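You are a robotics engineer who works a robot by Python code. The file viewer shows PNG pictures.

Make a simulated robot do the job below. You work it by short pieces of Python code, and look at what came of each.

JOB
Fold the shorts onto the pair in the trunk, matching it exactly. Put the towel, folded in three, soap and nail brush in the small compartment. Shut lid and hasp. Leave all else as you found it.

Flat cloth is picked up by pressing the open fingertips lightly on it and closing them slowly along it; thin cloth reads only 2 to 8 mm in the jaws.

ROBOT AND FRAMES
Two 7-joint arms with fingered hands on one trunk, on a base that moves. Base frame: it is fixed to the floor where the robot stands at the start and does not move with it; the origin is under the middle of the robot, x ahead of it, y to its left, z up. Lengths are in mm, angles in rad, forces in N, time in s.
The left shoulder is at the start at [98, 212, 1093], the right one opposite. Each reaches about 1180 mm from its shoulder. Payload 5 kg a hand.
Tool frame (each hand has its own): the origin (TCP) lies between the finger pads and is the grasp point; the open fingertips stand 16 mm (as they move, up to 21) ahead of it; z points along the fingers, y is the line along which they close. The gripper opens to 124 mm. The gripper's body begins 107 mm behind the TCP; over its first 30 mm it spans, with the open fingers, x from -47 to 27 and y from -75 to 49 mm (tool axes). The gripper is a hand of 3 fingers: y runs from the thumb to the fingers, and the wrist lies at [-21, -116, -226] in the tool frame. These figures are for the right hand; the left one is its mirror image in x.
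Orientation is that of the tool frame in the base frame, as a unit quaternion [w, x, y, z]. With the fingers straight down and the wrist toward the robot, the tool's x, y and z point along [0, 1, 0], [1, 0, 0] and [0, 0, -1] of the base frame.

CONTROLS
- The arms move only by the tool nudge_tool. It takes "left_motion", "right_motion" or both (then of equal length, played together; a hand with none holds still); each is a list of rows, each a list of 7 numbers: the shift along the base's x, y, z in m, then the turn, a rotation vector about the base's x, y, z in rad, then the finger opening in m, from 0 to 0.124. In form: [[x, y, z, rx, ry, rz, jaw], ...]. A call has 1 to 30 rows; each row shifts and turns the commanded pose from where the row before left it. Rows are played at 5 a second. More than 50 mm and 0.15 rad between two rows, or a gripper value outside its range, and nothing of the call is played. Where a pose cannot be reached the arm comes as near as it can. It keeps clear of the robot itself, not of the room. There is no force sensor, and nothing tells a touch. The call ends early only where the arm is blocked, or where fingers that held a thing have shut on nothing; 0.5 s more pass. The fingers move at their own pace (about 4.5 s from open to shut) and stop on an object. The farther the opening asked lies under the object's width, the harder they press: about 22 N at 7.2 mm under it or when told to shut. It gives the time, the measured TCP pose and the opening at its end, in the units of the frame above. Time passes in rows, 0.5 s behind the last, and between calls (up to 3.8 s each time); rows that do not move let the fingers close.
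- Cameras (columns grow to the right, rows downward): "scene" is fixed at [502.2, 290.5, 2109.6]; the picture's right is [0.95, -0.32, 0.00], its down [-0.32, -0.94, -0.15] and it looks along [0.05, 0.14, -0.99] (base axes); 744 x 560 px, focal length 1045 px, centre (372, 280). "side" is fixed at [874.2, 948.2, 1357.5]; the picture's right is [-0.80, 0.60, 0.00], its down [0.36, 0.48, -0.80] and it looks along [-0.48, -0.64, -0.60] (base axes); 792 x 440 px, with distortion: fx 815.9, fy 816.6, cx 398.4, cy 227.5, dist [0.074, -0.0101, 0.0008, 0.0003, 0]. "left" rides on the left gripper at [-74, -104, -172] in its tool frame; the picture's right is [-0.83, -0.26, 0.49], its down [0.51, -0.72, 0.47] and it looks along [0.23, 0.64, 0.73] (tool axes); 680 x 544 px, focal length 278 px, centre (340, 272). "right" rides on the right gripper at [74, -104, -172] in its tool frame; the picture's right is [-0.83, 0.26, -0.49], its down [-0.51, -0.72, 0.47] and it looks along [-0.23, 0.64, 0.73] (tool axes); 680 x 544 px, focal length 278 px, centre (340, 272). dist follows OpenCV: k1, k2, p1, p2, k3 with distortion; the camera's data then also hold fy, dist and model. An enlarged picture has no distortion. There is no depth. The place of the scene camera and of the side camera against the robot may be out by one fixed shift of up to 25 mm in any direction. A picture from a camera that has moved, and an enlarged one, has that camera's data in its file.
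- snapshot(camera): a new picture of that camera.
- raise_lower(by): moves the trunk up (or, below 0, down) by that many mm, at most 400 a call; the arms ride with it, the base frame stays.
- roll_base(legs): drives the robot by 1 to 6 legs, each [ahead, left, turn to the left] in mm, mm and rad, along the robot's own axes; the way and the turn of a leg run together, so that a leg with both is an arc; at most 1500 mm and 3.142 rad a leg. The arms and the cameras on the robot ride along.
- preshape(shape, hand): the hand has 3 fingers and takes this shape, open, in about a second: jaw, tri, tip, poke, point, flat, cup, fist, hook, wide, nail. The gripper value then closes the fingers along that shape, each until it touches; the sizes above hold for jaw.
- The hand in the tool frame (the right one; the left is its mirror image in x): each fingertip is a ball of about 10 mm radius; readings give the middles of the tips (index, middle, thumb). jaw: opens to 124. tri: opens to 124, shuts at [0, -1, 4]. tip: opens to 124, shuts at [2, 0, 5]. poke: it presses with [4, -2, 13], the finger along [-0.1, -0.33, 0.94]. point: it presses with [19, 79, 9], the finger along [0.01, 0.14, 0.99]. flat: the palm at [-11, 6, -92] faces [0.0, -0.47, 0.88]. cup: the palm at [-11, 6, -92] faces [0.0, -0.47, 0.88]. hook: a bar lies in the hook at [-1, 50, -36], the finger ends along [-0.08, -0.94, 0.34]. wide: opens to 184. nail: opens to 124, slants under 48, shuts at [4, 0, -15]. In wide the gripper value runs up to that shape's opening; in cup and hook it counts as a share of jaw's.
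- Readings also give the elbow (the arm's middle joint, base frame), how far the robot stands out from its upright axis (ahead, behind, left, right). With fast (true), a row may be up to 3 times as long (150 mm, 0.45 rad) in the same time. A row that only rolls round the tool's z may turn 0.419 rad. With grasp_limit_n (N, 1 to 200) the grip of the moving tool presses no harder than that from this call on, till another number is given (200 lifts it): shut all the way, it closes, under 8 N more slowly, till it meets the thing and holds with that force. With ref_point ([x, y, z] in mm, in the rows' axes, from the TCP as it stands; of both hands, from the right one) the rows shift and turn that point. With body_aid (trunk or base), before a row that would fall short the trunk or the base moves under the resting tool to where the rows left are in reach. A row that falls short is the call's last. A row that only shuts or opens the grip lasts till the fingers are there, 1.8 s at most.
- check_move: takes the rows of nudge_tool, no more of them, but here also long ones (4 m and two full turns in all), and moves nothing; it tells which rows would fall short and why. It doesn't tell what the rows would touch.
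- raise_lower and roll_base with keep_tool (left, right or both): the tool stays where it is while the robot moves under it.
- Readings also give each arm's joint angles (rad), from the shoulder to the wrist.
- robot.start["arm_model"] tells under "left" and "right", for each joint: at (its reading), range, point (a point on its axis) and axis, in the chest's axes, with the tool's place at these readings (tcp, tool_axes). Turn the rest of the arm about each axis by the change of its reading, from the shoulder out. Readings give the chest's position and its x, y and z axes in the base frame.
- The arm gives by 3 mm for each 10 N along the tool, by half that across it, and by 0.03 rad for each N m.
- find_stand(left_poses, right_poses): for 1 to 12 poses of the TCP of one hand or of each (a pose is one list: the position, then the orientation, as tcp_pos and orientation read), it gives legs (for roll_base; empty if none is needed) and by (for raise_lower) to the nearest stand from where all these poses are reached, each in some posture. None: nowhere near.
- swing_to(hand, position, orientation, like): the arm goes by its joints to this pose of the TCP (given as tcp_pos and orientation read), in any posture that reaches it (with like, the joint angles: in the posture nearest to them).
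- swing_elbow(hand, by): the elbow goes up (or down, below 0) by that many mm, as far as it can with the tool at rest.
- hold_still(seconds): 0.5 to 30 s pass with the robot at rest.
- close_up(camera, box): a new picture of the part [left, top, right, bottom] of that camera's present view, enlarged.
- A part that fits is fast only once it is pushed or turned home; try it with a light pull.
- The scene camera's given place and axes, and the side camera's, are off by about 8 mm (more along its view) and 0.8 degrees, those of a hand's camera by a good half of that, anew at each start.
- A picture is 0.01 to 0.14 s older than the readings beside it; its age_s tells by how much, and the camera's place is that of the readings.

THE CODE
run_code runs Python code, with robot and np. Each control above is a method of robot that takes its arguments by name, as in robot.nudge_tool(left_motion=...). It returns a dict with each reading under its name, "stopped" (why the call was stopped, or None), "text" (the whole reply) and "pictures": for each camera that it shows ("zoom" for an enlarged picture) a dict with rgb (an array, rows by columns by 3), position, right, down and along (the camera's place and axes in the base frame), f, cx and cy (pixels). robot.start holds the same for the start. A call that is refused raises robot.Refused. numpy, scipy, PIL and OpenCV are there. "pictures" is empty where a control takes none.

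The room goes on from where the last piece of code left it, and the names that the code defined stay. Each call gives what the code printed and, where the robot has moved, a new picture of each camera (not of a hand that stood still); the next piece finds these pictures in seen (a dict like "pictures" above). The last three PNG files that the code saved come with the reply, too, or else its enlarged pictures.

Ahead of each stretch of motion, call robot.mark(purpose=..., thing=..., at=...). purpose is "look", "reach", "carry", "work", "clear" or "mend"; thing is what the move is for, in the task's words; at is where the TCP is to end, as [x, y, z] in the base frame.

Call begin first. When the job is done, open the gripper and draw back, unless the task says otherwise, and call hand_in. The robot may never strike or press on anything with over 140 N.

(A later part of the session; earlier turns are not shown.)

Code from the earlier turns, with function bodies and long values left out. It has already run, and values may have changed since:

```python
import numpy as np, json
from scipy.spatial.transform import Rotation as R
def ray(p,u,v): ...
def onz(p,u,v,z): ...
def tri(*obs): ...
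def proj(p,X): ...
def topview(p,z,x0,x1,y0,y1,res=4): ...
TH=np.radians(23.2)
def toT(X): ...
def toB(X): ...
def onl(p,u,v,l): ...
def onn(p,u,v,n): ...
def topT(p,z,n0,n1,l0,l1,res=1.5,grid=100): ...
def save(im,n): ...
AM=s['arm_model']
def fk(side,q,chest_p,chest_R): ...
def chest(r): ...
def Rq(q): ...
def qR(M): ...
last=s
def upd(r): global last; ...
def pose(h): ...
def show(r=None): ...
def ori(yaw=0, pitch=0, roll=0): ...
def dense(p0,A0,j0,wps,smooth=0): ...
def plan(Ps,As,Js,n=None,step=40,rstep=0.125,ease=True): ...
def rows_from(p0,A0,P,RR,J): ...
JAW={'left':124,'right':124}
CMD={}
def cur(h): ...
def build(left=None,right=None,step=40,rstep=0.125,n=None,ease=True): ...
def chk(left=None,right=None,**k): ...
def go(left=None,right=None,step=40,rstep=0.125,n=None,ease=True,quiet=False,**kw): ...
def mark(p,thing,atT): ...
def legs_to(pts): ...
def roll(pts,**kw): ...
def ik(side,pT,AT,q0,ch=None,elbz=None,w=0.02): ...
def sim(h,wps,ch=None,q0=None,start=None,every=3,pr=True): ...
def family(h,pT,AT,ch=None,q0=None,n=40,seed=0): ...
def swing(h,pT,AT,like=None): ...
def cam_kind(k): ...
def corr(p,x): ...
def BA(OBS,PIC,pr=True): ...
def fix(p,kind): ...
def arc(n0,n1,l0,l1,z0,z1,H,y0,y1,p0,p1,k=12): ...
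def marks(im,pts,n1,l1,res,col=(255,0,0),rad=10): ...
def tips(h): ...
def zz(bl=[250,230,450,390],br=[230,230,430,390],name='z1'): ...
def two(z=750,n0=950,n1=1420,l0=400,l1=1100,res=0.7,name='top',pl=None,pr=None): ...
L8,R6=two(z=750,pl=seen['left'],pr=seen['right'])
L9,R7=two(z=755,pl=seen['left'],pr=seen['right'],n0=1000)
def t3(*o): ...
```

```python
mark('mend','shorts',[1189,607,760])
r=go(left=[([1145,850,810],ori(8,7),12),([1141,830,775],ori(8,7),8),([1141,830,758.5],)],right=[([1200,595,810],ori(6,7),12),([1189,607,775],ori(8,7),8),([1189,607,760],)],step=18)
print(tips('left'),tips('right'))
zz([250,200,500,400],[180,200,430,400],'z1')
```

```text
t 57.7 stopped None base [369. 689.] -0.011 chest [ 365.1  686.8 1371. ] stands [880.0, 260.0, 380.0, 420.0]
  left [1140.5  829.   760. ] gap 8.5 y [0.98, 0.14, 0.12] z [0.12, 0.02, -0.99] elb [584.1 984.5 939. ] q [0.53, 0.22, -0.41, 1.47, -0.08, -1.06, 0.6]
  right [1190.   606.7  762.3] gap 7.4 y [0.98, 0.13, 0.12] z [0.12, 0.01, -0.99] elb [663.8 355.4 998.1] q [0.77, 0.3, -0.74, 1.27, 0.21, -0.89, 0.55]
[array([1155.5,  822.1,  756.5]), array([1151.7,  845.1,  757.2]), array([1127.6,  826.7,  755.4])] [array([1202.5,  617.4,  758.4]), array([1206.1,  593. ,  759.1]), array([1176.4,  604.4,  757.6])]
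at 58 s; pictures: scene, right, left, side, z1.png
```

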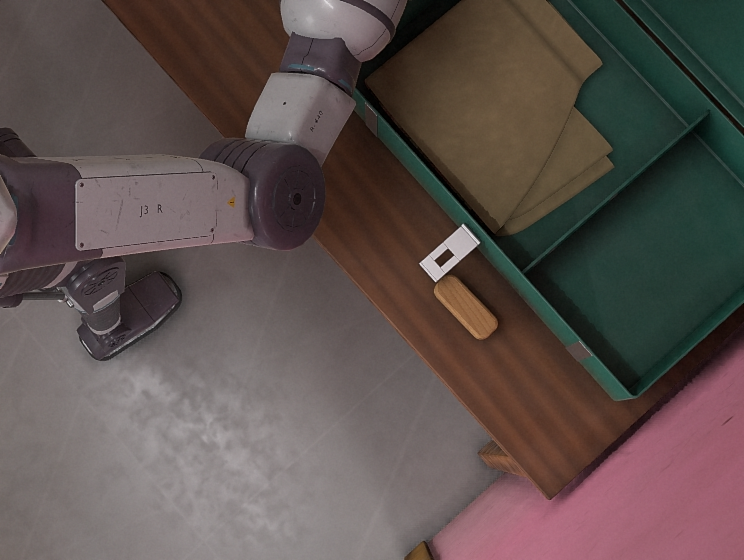

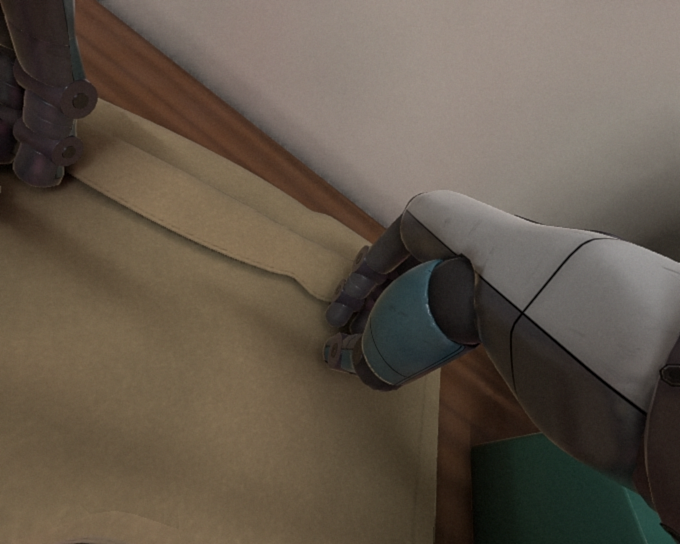

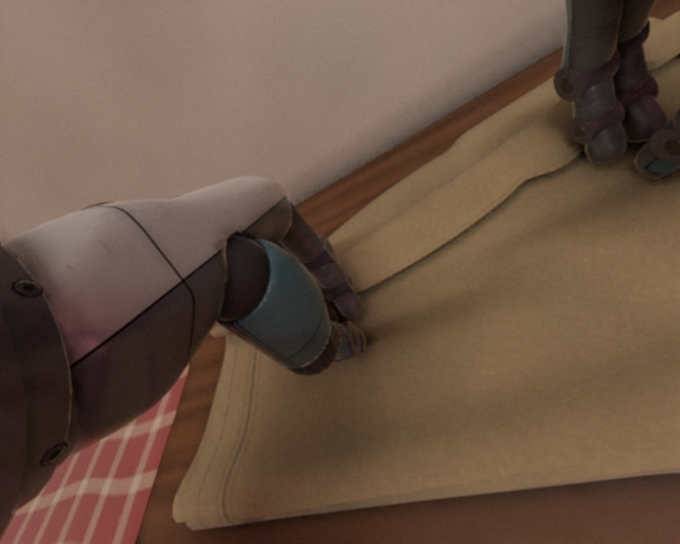

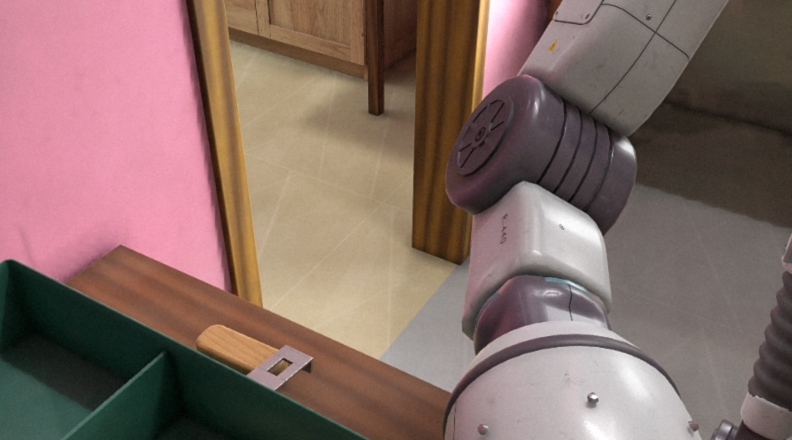

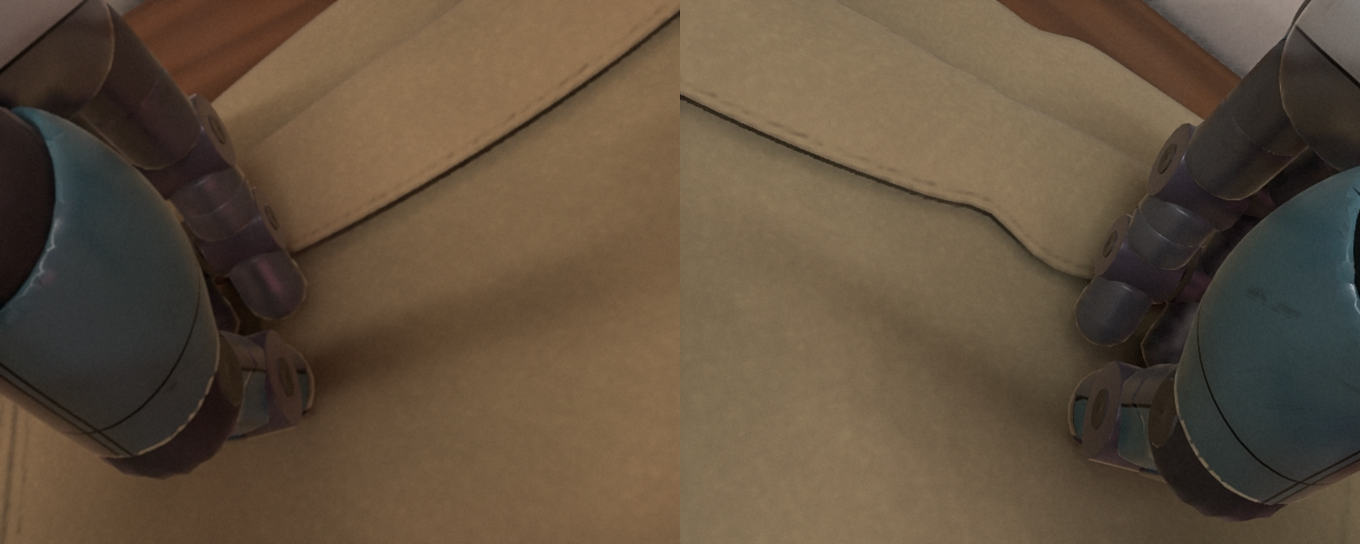

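```python
def spread(h,g0,g1,z,yaw,k=6):
    p,A=cur(h);d=np.array([np.cos(np.radians(yaw)),np.sin(np.radians(yaw)),0]);out=[]
    for i in range(1,k+1):
        g=g0+(g1-g0)*i/k
        pit=np.degrees(np.arcsin((3.0+g/124*1.5)/(g+21)))
        q=p+d*(g-g0)/2;q[2]=z
        out.append((q,ori(yaw,pit),g))
    return out
def go_rows(left=None,right=None,quiet=False,**kw):
    rows={}
    for h,w in(('left',left),('right',right)):
        if not w: continue
        p0,A0=cur(h);Ps,As,Js=dense(p0,A0,JAW[h],w)
        rows[h]=rows_from(p0,A0,np.array(Ps[1:]),R.from_matrix(np.array(As[1:])),Js[1:]);CMD[h]=(Ps[-1],As[-1]);JAW[h]=Js[-1]
    r=upd(robot.nudge_tool(**{h+'_motion':v for h,v in rows.items()},**kw))
    if r['stopped']: print(r['text'][-500:]);CMD.clear()
    if not quiet: show(r)
    return r
mark('mend','shorts',[1222,612,759])
r=go_rows(left=spread('left',8,73,757,8,13),right=spread('right',8,73,759,8,13))
print(tips('left'),tips('right'))
zz([250,170,500,370],[180,170,430,370],'z1')
```

```text
t 60.8 stopped None base [369. 689.] -0.011 chest [ 364.9  687.  1371.1] stands [940.0, 260.0, 390.0, 390.0]
  left [1173.1  834.   758.4] gap 74.9 y [0.99, 0.14, 0.04] z [0.04, 0.01, -1.0] elb [630.1 985.6 963. ] q [0.64, 0.22, -0.44, 1.33, 0.02, -1.09, 0.58]
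  right [1221.7  611.5  761.8] gap 75.2 y [0.99, 0.14, 0.04] z [0.04, 0.0, -1.0] elb [ 703.6  382.8 1023. ] q [0.87, 0.24, -0.75, 1.1, 0.32, -0.91, 0.46]
[array([1220.6,  831.4,  756.1]), array([1216.9,  855.9,  756. ]), array([1122.7,  827.4,  752.7])] [array([1266.4,  627.2,  759.1]), array([1269. ,  601.5,  758.1]), array([1171.4,  604.5,  755.2])]
at 61 s; pictures: scene, right, left, side, z1.png
```

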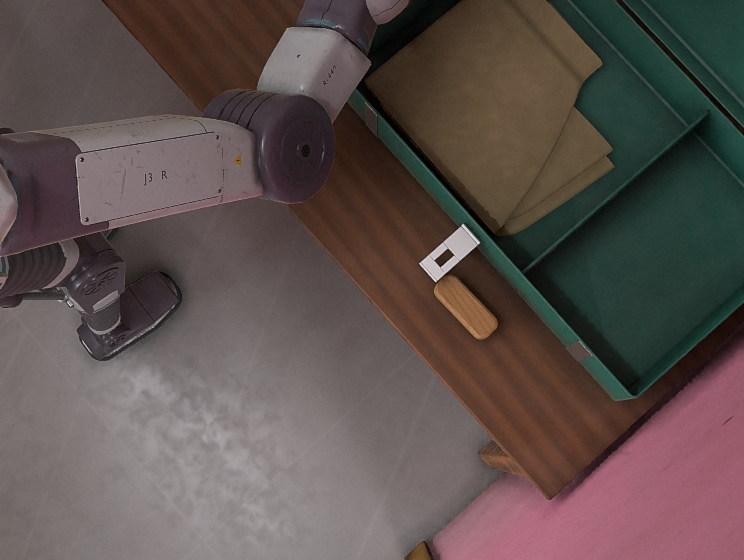

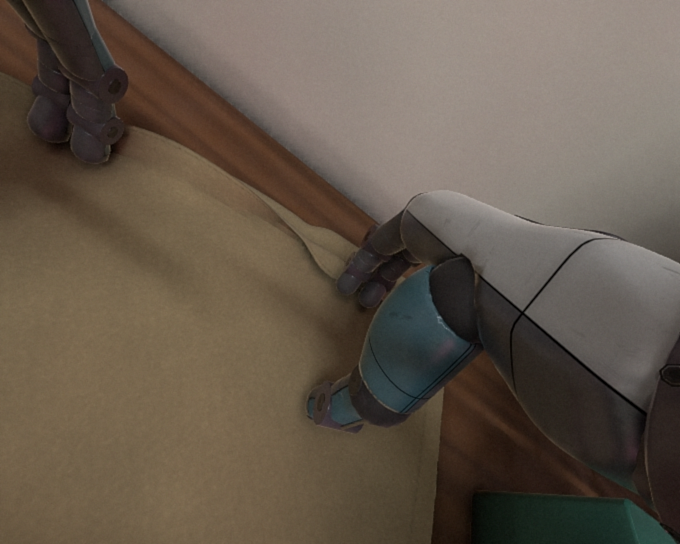

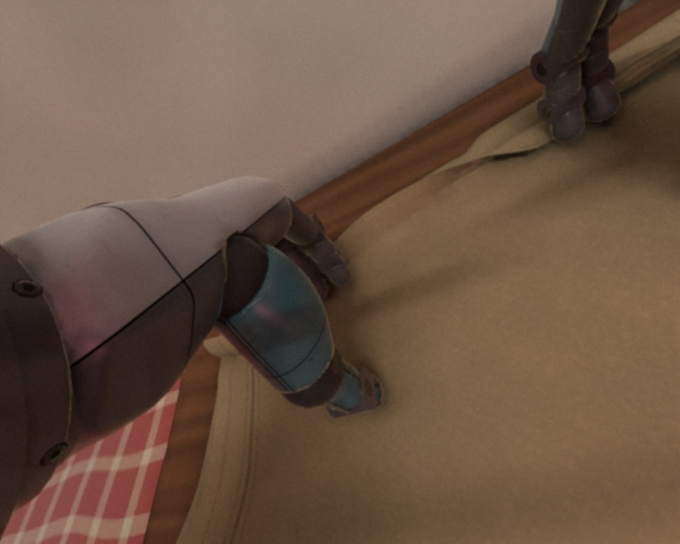

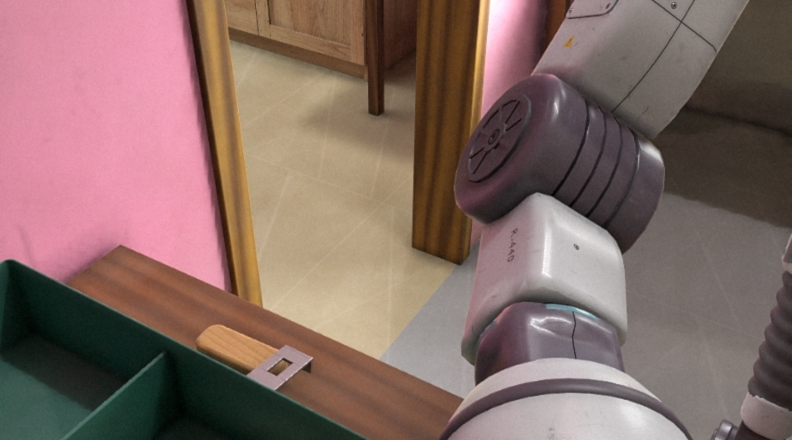

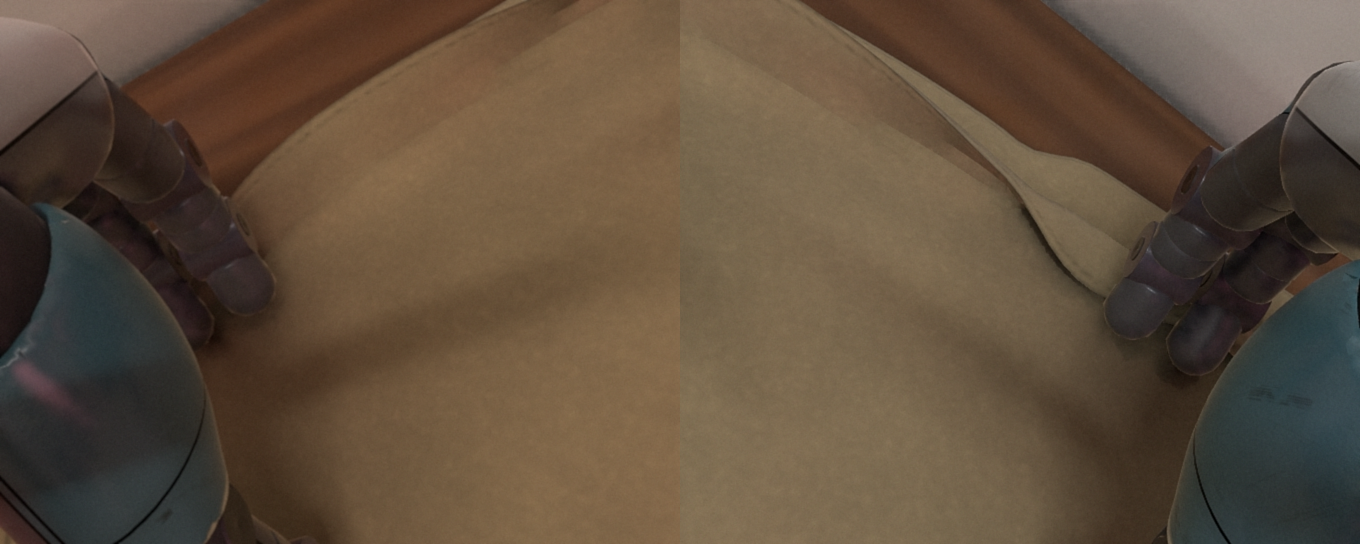

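```python
mark('mend','shorts',[1247,615,759])
r=go_rows(left=spread('left',73,110,757,8,10),right=spread('right',73,124,759,8,10))
print(tips('left'),tips('right'))
zz([170,170,420,370],[230,150,480,350],'z1')
```

```text
t 63.6 stopped None base [369. 689.] -0.011 chest [ 365.5  686.7 1371. ] stands [970.0, 260.0, 380.0, 370.0]
  left [1191.2  837.   758. ] gap 109.3 y [0.99, 0.14, 0.03] z [0.03, 0.01, -1.0] elb [646.  979.8 971.8] q [0.68, 0.21, -0.44, 1.26, 0.03, -1.08, 0.56]
  right [1246.8  614.5  760.8] gap 114.4 y [0.99, 0.14, 0.04] z [0.04, -0.0, -1.0] elb [ 724.   402.4 1037.8] q [0.92, 0.2, -0.74, 0.99, 0.34, -0.87, 0.42]
[array([1259. ,  838.7,  756. ]), array([1252.6,  861.2,  755.5]), array([1124.8,  827.9,  753.2])] [array([1315.3,  632.7,  758.9]), array([1319. ,  607.9,  758.8]), array([1170.6,  605.2,  758.2])]
at 64 s; pictures: scene, right, left, side, z1.png
```

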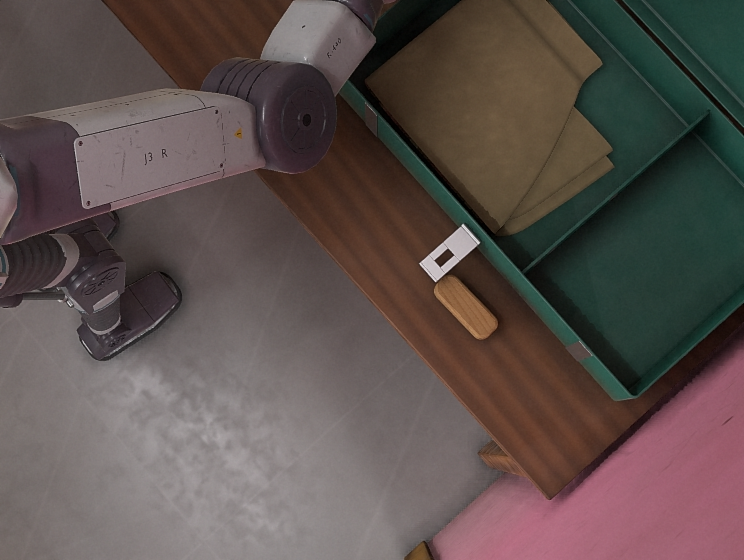

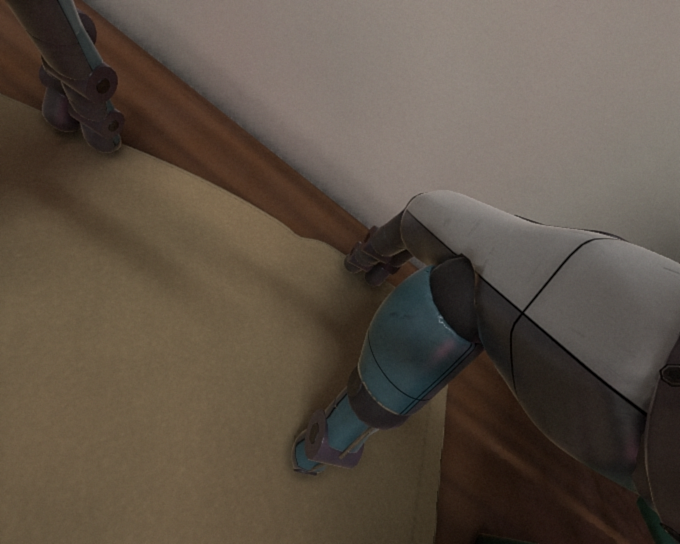

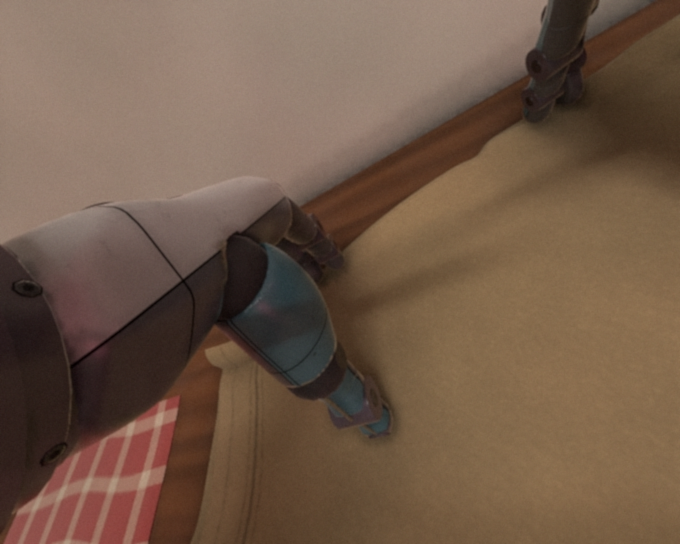

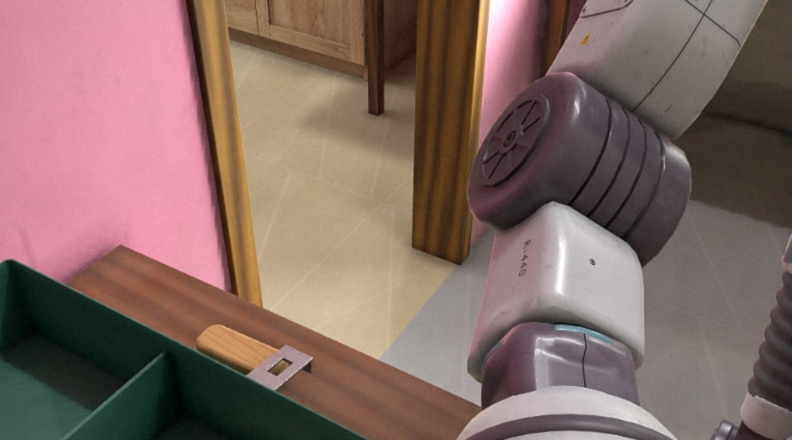

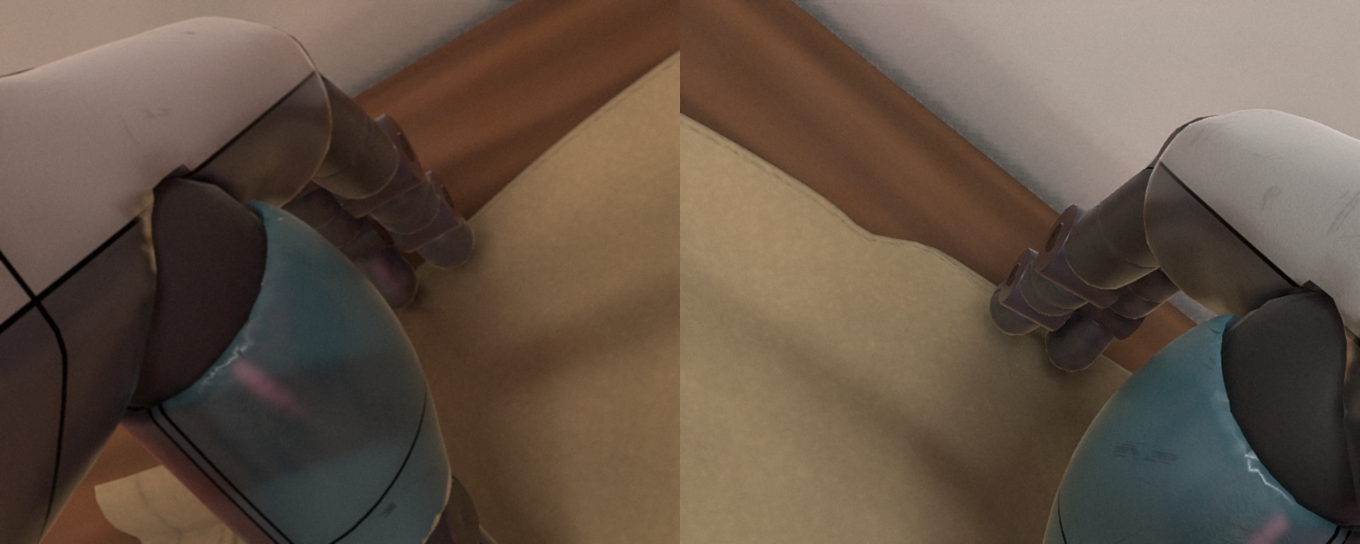

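```python
mark('clear','shorts',[1210,640,880])
r=go(left=[([1191,837,790],None,110),([1140,890,880],ori(15),60)],right=[([1245,614,790],None,114),([1200,640,880],ori(25),60)],step=25)
L10,R8=two(z=746,n0=1000)
```

```text
t 65.9 stopped None base [369. 689.] -0.011 chest [ 365.6  686.8 1370.7] stands [920.0, 260.0, 420.0, 430.0]
  left [1139.9  889.6  881.4] gap 61.1 y [0.97, 0.25, 0.0] z [0.0, 0.0, -1.0] elb [ 627.2 1025.9  970.9] q [0.64, 0.3, -0.35, 1.62, 0.07, -1.42, 0.6]
  right [1200.   638.8  881.2] gap 63.7 y [0.91, 0.42, 0.0] z [0.0, -0.01, -1.0] elb [ 726.   346.1 1057. ] q [0.96, 0.32, -0.77, 1.32, 0.61, -1.11, 0.18]
at 66 s; pictures: scene, right, left, side, top.png
```

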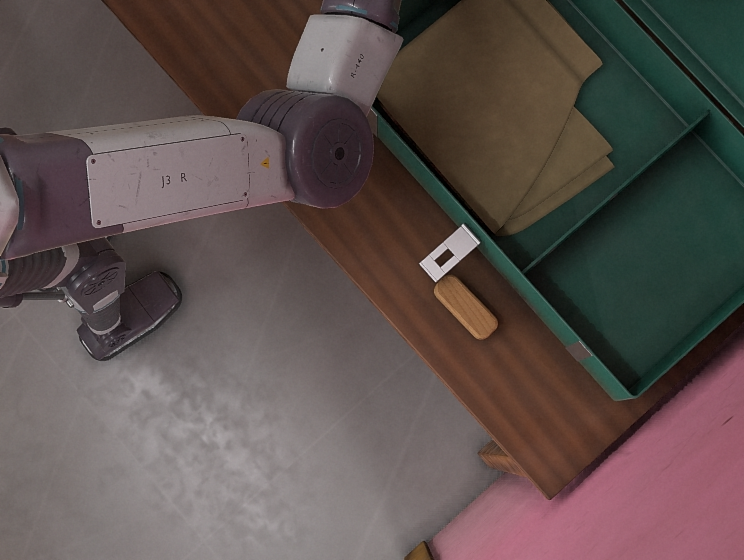

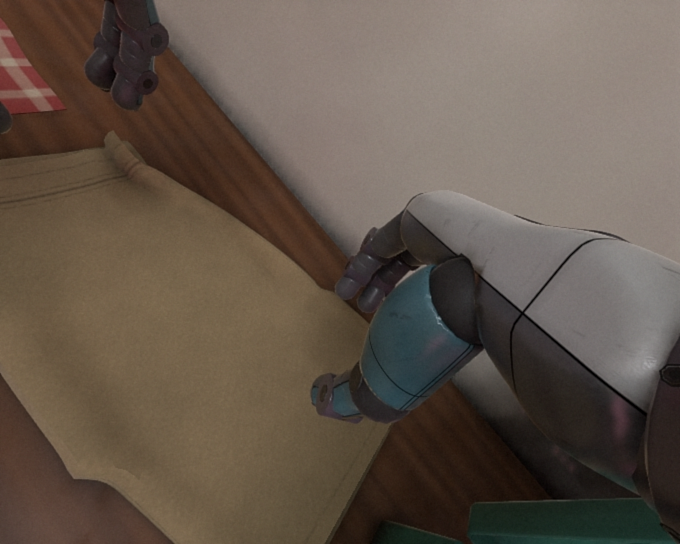

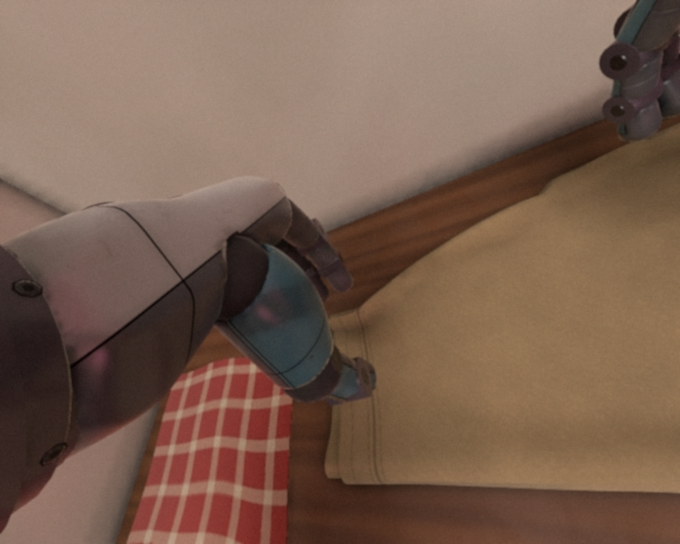

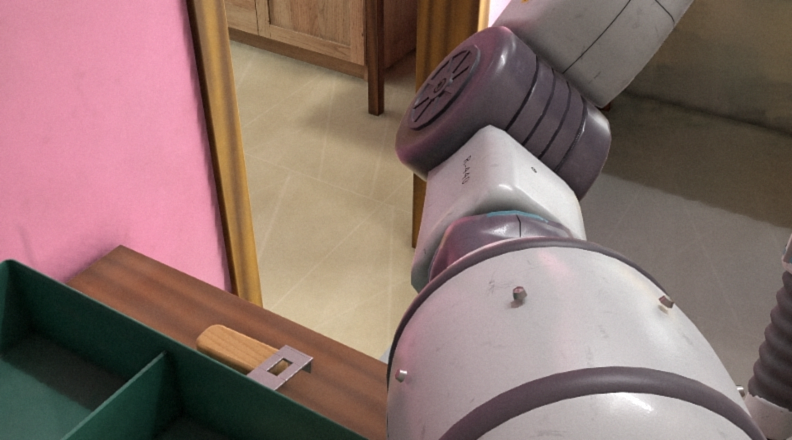

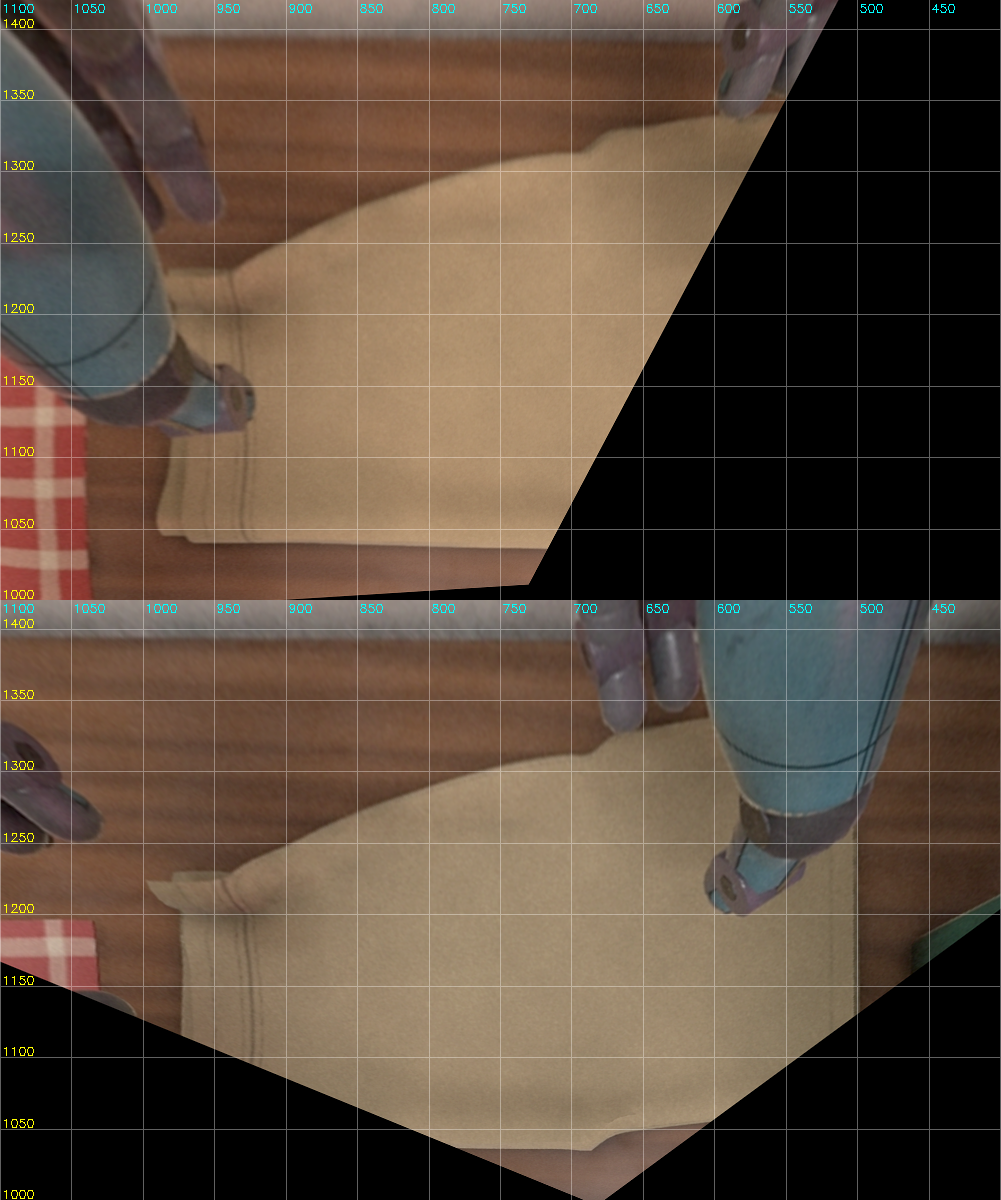

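```python
print(last['chest axes'],last['trunk travel left (down, up)'])
def chest_at(n,l,h,z):
    zs=[1104,1298,1371];x=np.interp(z,zs,[80,41,-4]);pit=np.interp(z,zs,[35.85,22.3,np.degrees(np.arcsin(last['chest axes'][2][0])) if last['chest position'][2]>1360 else 12])
    Rz=R.from_euler('z',h+TH).as_matrix()
    return toB([n,l,0])+Rz@np.array([x,0,z]),Rz@R.from_euler('y',pit,degrees=True).as_matrix()
def spheres(h,pT,AT,pts):
    m=1 if h=='right' else -1;S=[]
    for c,r_ in [((-5,-15,-115),42),((-10,-60,-165),50),((74,-104,-172),24),((-4,40,-50),24),((0,-45,-50),22),((-4,35,-95),26)]:
        S.append((pT+AT@np.array([c[0]*m,c[1],c[2]]),r_))
    w=pts[5];e=pts[3];sh=pts[1];f=pts[4];u=(f-w)/np.linalg.norm(f-w)
    S.append((w,62))
    for d,r_ in [(90,55),(130,68),(170,70),(210,62),(280,45),(350,50)]: S.append((w+u*d,r_))
    S.append((e,70))
    for t in(.2,.4,.6): S.append((e+(sh-e)*t,56))
    return np.array([s_[0] for s_ in S]),np.array([s_[1] for s_ in S],float)
def boxd(P,c,half,Rm=np.eye(3)):
    q=np.abs((P-np.array(c))@Rm)-np.array(half);return np.linalg.norm(np.maximum(q,0),axis=1)+np.minimum(q.max(1),0)
LIDR=R.from_euler('y',12.5,degrees=True).as_matrix()
def envd(P,r_):
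    d={'lid':boxd(P,[1235,176,998],[15,284,168],LIDR),'handle':boxd(P,[1280,300,1185],[10,70,30]),'trunk':boxd(P,[1017,177,788],[165,285,50]),
       'back':1395-P[:,0],'leftw':1340-P[:,1],'rightw':np.where(P[:,0]>400,P[:,1]+150,999),'table':boxd(P,[1045,595,725],[347,735,13])}
    return {k:float(np.min(v-r_)) for k,v in d.items()}
def fam2(h,pT,AT,ch,q0,n=14,seed=1):
    rg=np.array(AM[h]['range']);rng=np.random.default_rng(seed);res=[]
    for i in range(n):
        qq=np.array(q0)+(rng.normal(0,0.45,7) if i else 0)
        q,e,pts=ik(h,pT,AT,qq,ch=ch,w=0.01)
        if e<1:
            P,r_=spheres(h,np.array(pT,float),AT,pts);res.append((q,pts,float(np.min(np.minimum(q-rg[:,0],rg[:,1]-q))),P,r_))
    return res
import time
t0=time.time();best=[]
pL,AL=np.array([1068,703,760.]),ori(82);pR,AR=np.array([1272,703,760.]),ori(92)
for (bn,bl,bh,bz) in [(369,689,0,1371),(440,690,0,1371),(440,690,0,1280),(440,600,0.3,1371),(440,600,0.3,1280),(440,500,0.4,1280),(440,600,0.3,1180),(440,700,0.2,1280)]:
    ch=chest_at(bn,bl,bh,bz)
    FL=fam2('left',pL,AL,ch,last['left_joint angles'],n=10);FR=fam2('right',pR,AR,ch,last['right_joint angles'],n=10)
    b=None
    for a in FL:
        for c in FR:
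            dd=np.min(np.linalg.norm(a[3][:,None]-c[3][None],axis=2)-a[4][:,None]-c[4][None])
            e=envd(c[3],c[4]);e.pop('table');e.pop('trunk')
            sc=min(dd,min(e.values()),a[2]*300,c[2]*300)
            if b is None or sc>b[0]: b=(round(sc),round(dd),{k:round(v) for k,v in e.items() if v<80},a[1][3],np.round(a[0],2).tolist(),c[1][3],np.round(c[0],2).tolist())
    print((bn,bl,bh,bz),len(FL),len(FR),b)
print(time.time()-t0)
```

```text
[[0.9089, 0.3788, -0.1744], [-0.3847, 0.9231, 0.0], [0.1609, 0.0671, 0.9847]] [-550.0, 13.0]
(369, 689, 0, 1371) 10 0 None
(440, 690, 0, 1371) 10 0 None
(440, 690, 0, 1280) 10 10 (5, 5, {'lid': 7, 'back': 36}, array([629.1, 717.4, 847.4]), [0.62, -0.37, -0.31, 1.65, -1.0, -1.97, 1.43], array([ 895.9,  401.9, 1007.5]), [1.34, 0.22, -0.85, 0.95, 1.35, -1.31, -1.19])
(440, 600, 0.3, 1371) 10 10 (9, 12, {'lid': 9, 'back': 36}, array([629.2, 775.4, 951.7]), [0.58, -0.16, -0.72, 1.31, -0.48, -1.88, 1.72], array([ 906.6,  405.6, 1086.9]), [1.03, 0.28, -0.69, 0.71, 1.32, -1.17, -1.3])
(440, 600, 0.3, 1280) 10 10 (-3, 4, {'lid': -3, 'back': 36}, array([634.7, 730.6, 844. ]), [0.71, -0.26, -0.6, 1.58, -0.75, -2.01, 1.47], array([912.3, 372.5, 946.3]), [1.12, 0.34, -0.45, 1.17, 1.1, -1.4, -1.06])
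(440, 500, 0.4, 1280) 10 10 (-2, -2, {'lid': 0, 'back': 36}, array([623.6, 689.2, 840.8]), [0.74, -0.19, -0.6, 1.61, -0.66, -1.96, 1.39], array([912.6, 375.9, 928.9]), [1.09, 0.2, -0.24, 1.14, 0.87, -1.45, -1.05])
(440, 600, 0.3, 1180) 2 10 (-9, -9, {'lid': -3, 'back': 36}, array([ 888.8, 1003.6, 1064. ]), [1.89, 0.16, -1.74, 1.74, 1.07, -2.01, 2.71], array([924.7, 401. , 835.9]), [1.23, 0.28, -0.25, 1.37, 0.98, -1.65, -0.96])
(440, 700, 0.2, 1280) 10 10 (0, 4, {'lid': 1, 'back': 36}, array([639. , 755. , 858.8]), [0.67, -0.38, -0.56, 1.51, -0.88, -2.01, 1.53], array([902.6, 387.2, 976. ]), [1.18, 0.45, -0.64, 1.15, 1.3, -1.35, -1.12])
79.1795494556427
at 66 s; pictures: none, as the robot has not moved
```

```python
C0=np.array([1175,735.]);corn=np.array([[1040,985],[1230,978],[1348,497],[1072,497.]])
def rot2(v,th):
    c,s_=np.cos(np.radians(th)),np.sin(np.radians(th));v=np.asarray(v,float);return np.stack([v[...,0]*c+v[...,1]*s_,-v[...,0]*s_+v[...,1]*c],-1)
def centre(th,TH_END=50):
    q=rot2(corn-C0,th);lo=465-q[:,1].min();hi=1040-q[:,1].max()
    l=min(max(735+th*0.35,lo),hi)
    return np.array([1175+(975-1175)*th/TH_END,l]),lo,hi
for th in range(0,51,5):
    c,lo,hi=centre(th);print(th,c,round(lo),round(hi),(rot2(corn-C0,th)+c).round().tolist())
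gL=np.array([1150,935.]);gR=np.array([1178,590.])
mark('reach','shorts',[*gR,757])
r=go(left=[([*gL,810],ori(15,-0.5),100),([*gL,775],),([*gL,756],)],right=[([1180,595,815],ori(25,-0.5),110),([*gR,775],),([*gR,757],)],step=12)
print(tips('left'),tips('right'))
```

```text
0 [1175.  735.] 703 790 [[1040.0, 985.0], [1230.0, 978.0], [1348.0, 497.0], [1072.0, 497.0]]
5 [1155.   736.8] 717 779 [[1042.0, 998.0], [1231.0, 974.0], [1307.0, 485.0], [1032.0, 509.0]]
10 [1135.   738.5] 729 770 [[1045.0, 1008.0], [1231.0, 968.0], [1264.0, 474.0], [992.0, 522.0]]
15 [1115.   740.2] 740 764 [[1049.0, 1017.0], [1231.0, 961.0], [1221.0, 466.0], [954.0, 537.0]]
20 [1095.   747.8] 748 759 [[1054.0, 1029.0], [1230.0, 957.0], [1176.0, 465.0], [917.0, 559.0]]
25 [1075.   753.8] 754 756 [[1058.0, 1037.0], [1228.0, 951.0], [1131.0, 465.0], [881.0, 582.0]]
30 [1055.  756.] 758 756 [[1063.0, 1040.0], [1224.0, 939.0], [1086.0, 463.0], [847.0, 601.0]]
35 [1035.   757.8] 759 758 [[1068.0, 1040.0], [1219.0, 925.0], [1040.0, 464.0], [814.0, 622.0]]
40 [1015.   758.5] 759 762 [[1072.0, 1037.0], [1213.0, 909.0], [995.0, 465.0], [783.0, 642.0]]
45 [995.  755.6] 756 768 [[1076.0, 1028.0], [1206.0, 889.0], [949.0, 465.0], [754.0, 660.0]]
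50 [975.  752.5] 751 776 [[1080.0, 1017.0], [1197.0, 867.0], [904.0, 467.0], [726.0, 678.0]]
t 69.0 stopped None base [369. 689.] -0.011 chest [ 364.1  686.5 1371. ] stands [900.0, 260.0, 430.0, 450.0]
  left [1150.   934.6  758.6] gap 100.3 y [0.97, 0.25, -0.0] z [-0.0, 0.0, -1.0] elb [ 603.7 1030.5  960. ] q [0.59, 0.31, -0.33, 1.39, 0.08, -1.15, 0.57]
  right [1177.8  589.4  759.8] gap 109.8 y [0.91, 0.42, -0.01] z [-0.0, -0.01, -1.0] elb [ 684.4  332.4 1022.9] q [0.84, 0.35, -0.76, 1.21, 0.61, -0.91, 0.08]
[array([1210.3,  940.4,  753.5]), array([1204.1,  965.2,  754.4]), array([1091.1,  920.5,  754.6])] [array([1233. ,  623.8,  754.7]), array([1243.3,  601.6,  754.7]), array([1119.9,  561.2,  756.5])]
at 69 s; pictures: scene, right, left, side
```

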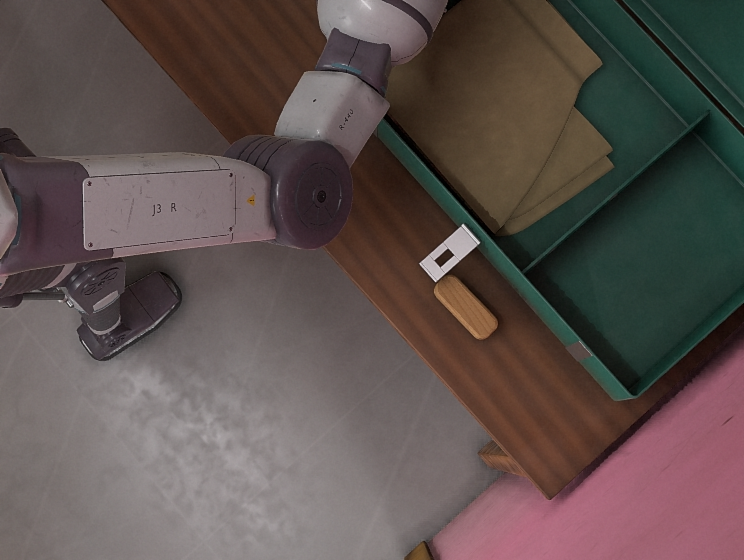

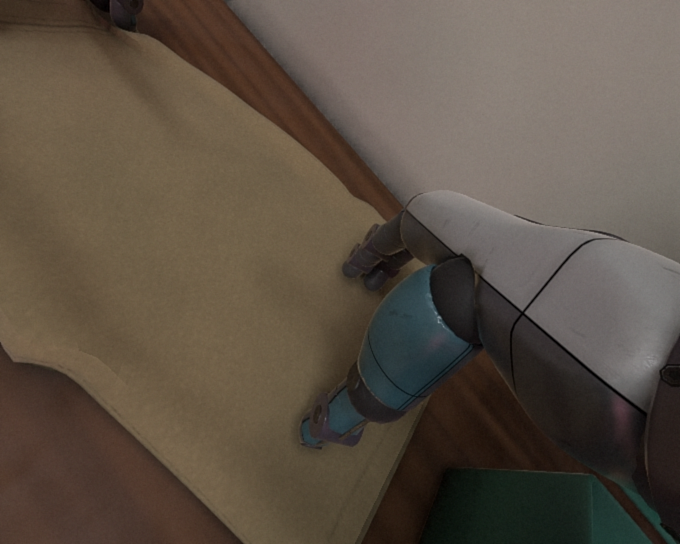

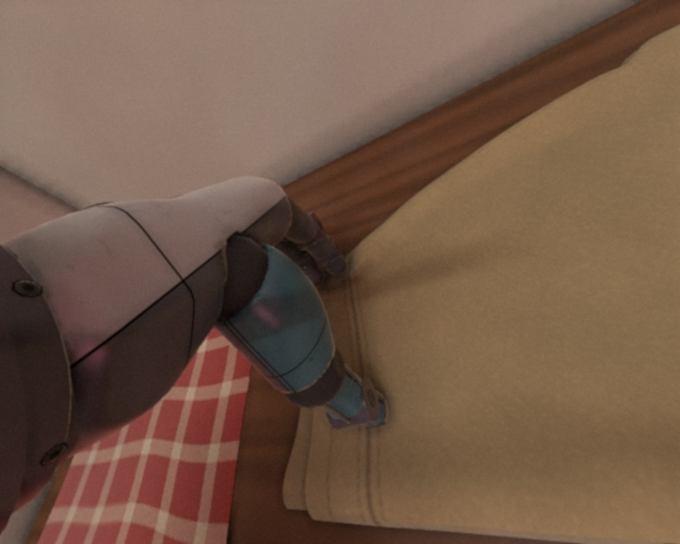

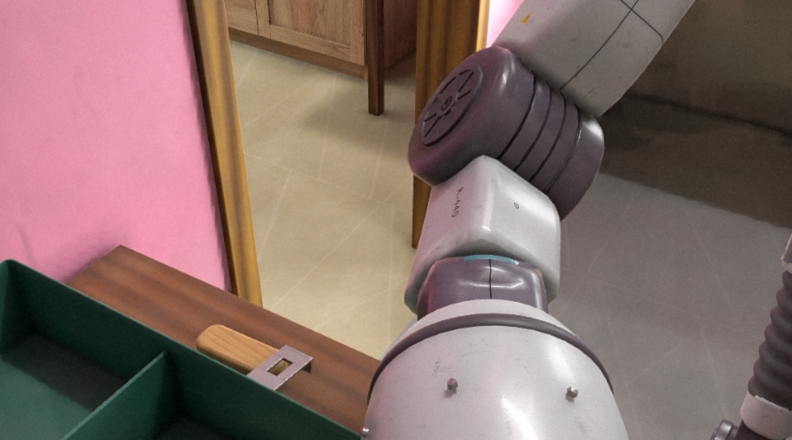

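```python
show()
La=robot.snapshot(camera='left')['pictures']['left'];Ra=robot.snapshot(camera='right')['pictures']['right']
def dragw(ths,zL=755,zR=756):
    wl=[];wr=[]
    for th in ths:
        c=centre(th)[0]
        wl.append(([*(c+rot2(gL-C0,th)),zL],ori(15-th,-0.7)));wr.append(([*(c+rot2(gR-C0,th)),zR],ori(25-th,-0.9)))
    return wl,wr
wl,wr=dragw([0,1,2,3,4,5])
mark('work','shorts',dragw([50])[1][-1][0])
r=go_rows(left=wl,right=wr)
Lb=robot.snapshot(camera='left')['pictures']['left'];Rb=robot.snapshot(camera='right')['pictures']['right']
save(np.vstack([np.hstack([La['rgb'],Ra['rgb']]),np.hstack([Lb['rgb'],Rb['rgb']])]),'z1')
```

```text
t 69.0 stopped None base [369. 689.] -0.011 chest [ 364.1  686.5 1371. ] stands [900.0, 260.0, 430.0, 450.0]
  left [1150.   934.6  758.6] gap 100.3 y [0.97, 0.25, -0.0] z [-0.0, 0.0, -1.0] elb [ 603.7 1030.5  960. ] q [0.59, 0.31, -0.33, 1.39, 0.08, -1.15, 0.57]
  right [1177.8  589.4  759.8] gap 109.8 y [0.91, 0.42, -0.01] z [-0.0, -0.01, -1.0] elb [ 684.4  332.4 1022.9] q [0.84, 0.35, -0.76, 1.21, 0.61, -0.91, 0.08]
t 70.7 stopped None base [369. 689.] -0.011 chest [ 364.2  686.5 1371. ] stands [870.0, 260.0, 450.0, 460.0]
  left [1147.5  938.2  758. ] gap 99.4 y [0.98, 0.17, 0.0] z [-0.0, 0.01, -1.0] elb [ 601.9 1046.6  965. ] q [0.59, 0.35, -0.36, 1.4, 0.14, -1.11, 0.51]
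  right [1146.5  591.8  759.8] gap 108.0 y [0.94, 0.34, -0.01] z [-0.0, -0.01, -1.0] elb [ 660.   318.7 1008. ] q [0.78, 0.38, -0.76, 1.33, 0.5, -0.96, 0.26]
at 71 s; pictures: scene, right, left, side, z1.png
```

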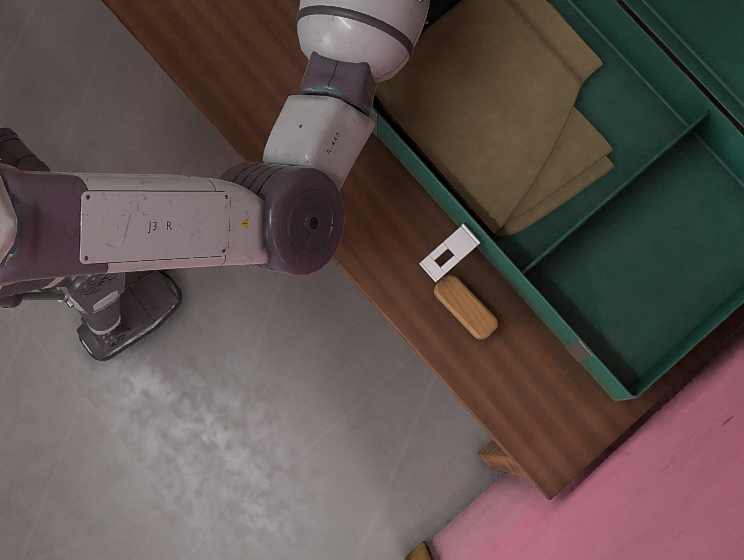

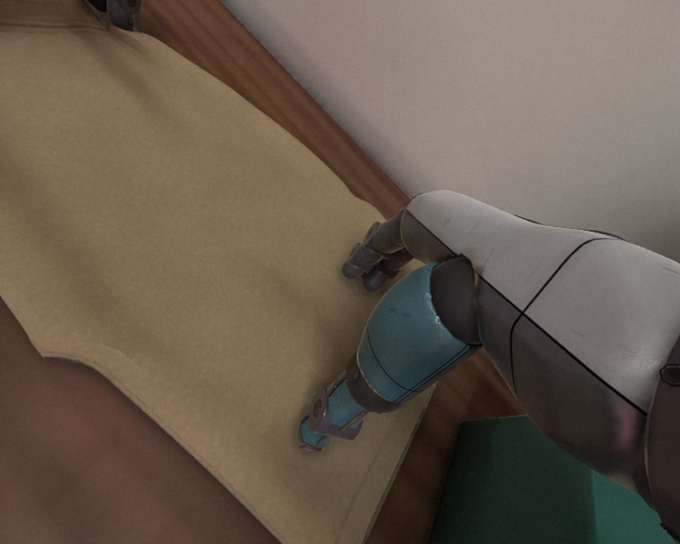

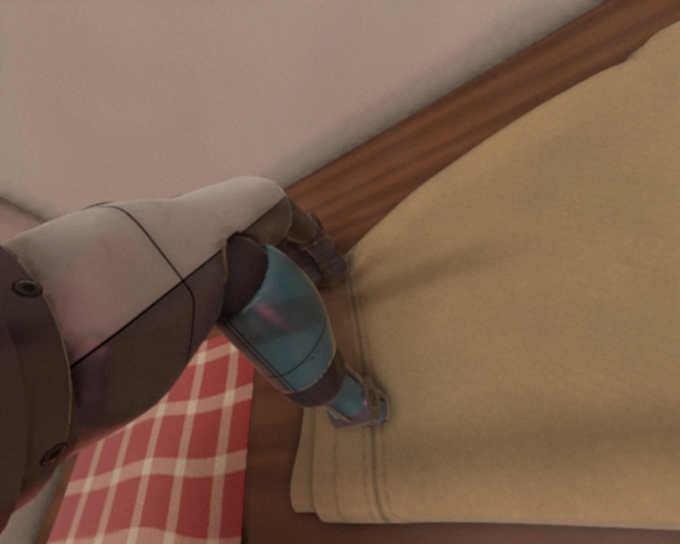

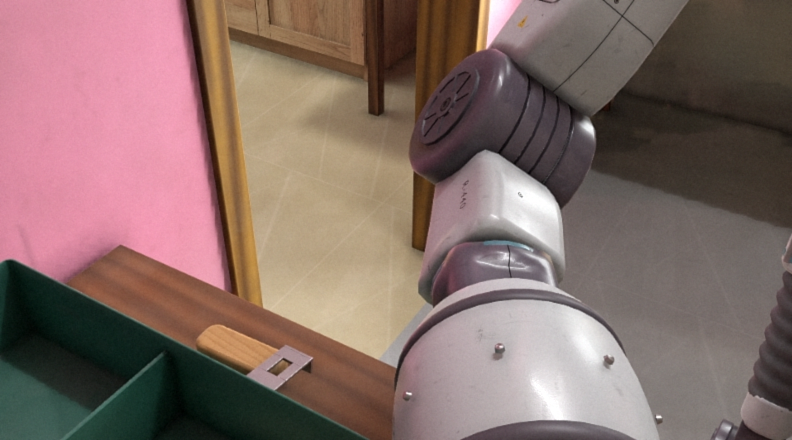

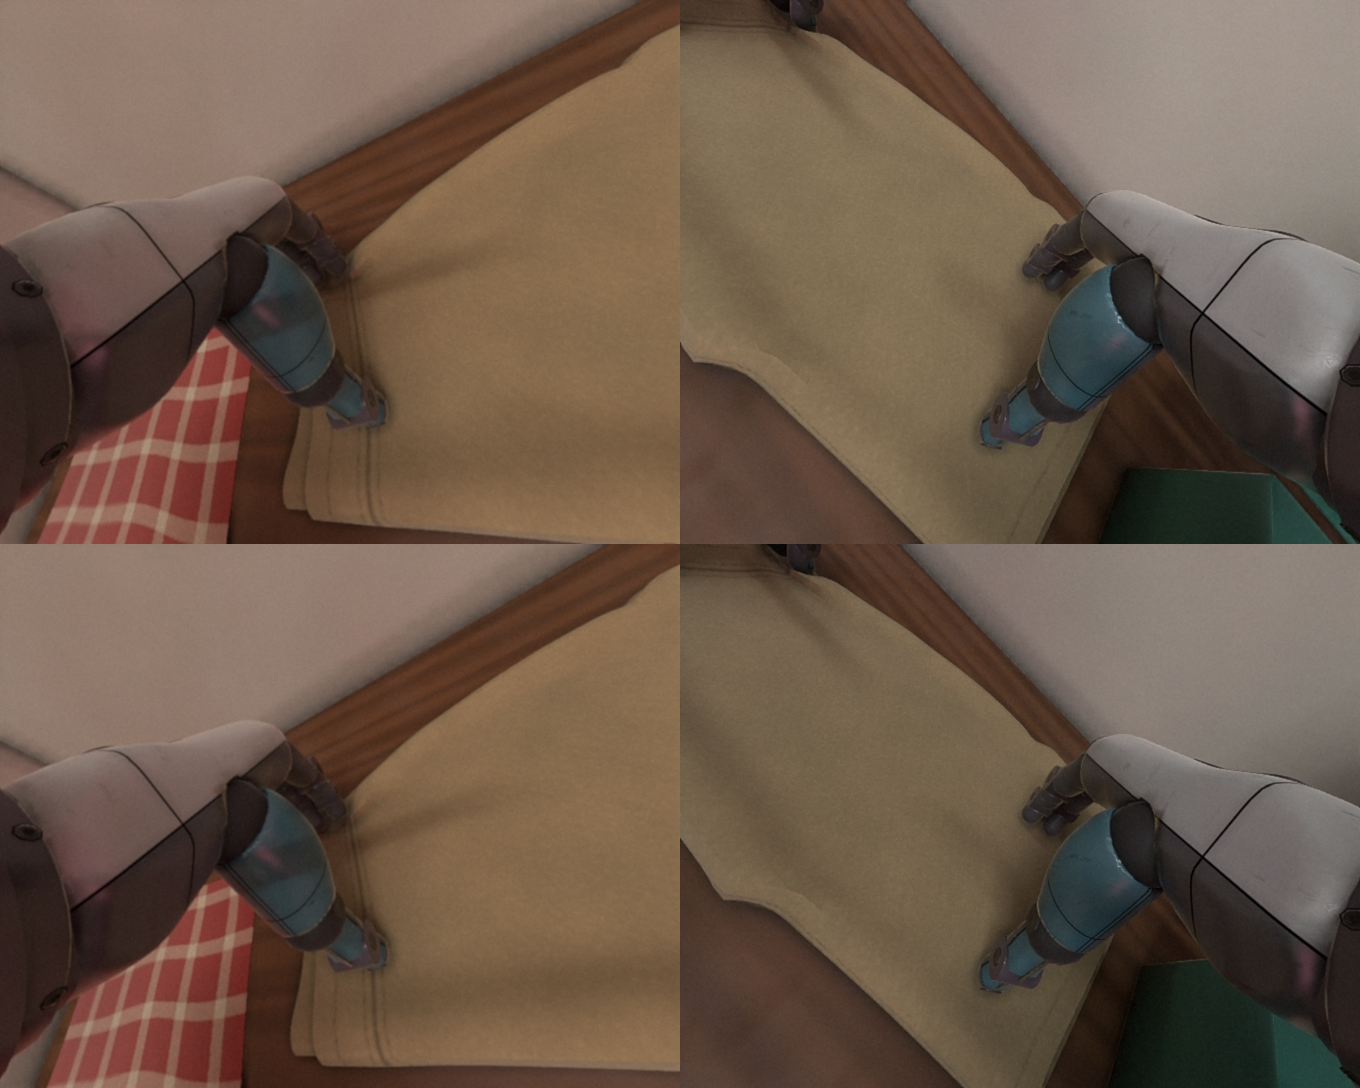

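```python
def rect(p,kind,z,n0,n1,l0,l1,res=0.8):
    im=topT(fix(p,kind),z,n0,n1,l0,l1,res=res,grid=50)
    return np.clip(255*(im/255.)**0.8*1.2,0,255).astype(np.uint8)
A_=[rect(p,k,746,980,1380,450,1060) for p,k in((La,'L'),(Ra,'R'),(Lb,'L'),(Rb,'R'))]
save(np.vstack([np.hstack(A_[:2]),np.hstack(A_[2:])]),'top')
print(toT(onz(fix(Ra,'R'),13,361,746)),toT(onz(fix(Rb,'R'),42,356,746)),centre(5)[0]+rot2(toT(onz(fix(Ra,'R'),13,361,746))[:2]-C0,5))
print(tips('left'),tips('right'))
```

```text
[1034.4  686.4  746. ] [1020.6  697.   746. ] [1010.7  700.6]
[array([1207.6,  941.3,  753.4]), array([1204. ,  964.5,  753.4]), array([1088.3,  926.9,  754. ])] [array([1203.8,  620.9,  754.3]), array([1211.8,  598.9,  754.6]), array([1085.1,  570. ,  756.9])]
at 71 s; pictures: top.png
```

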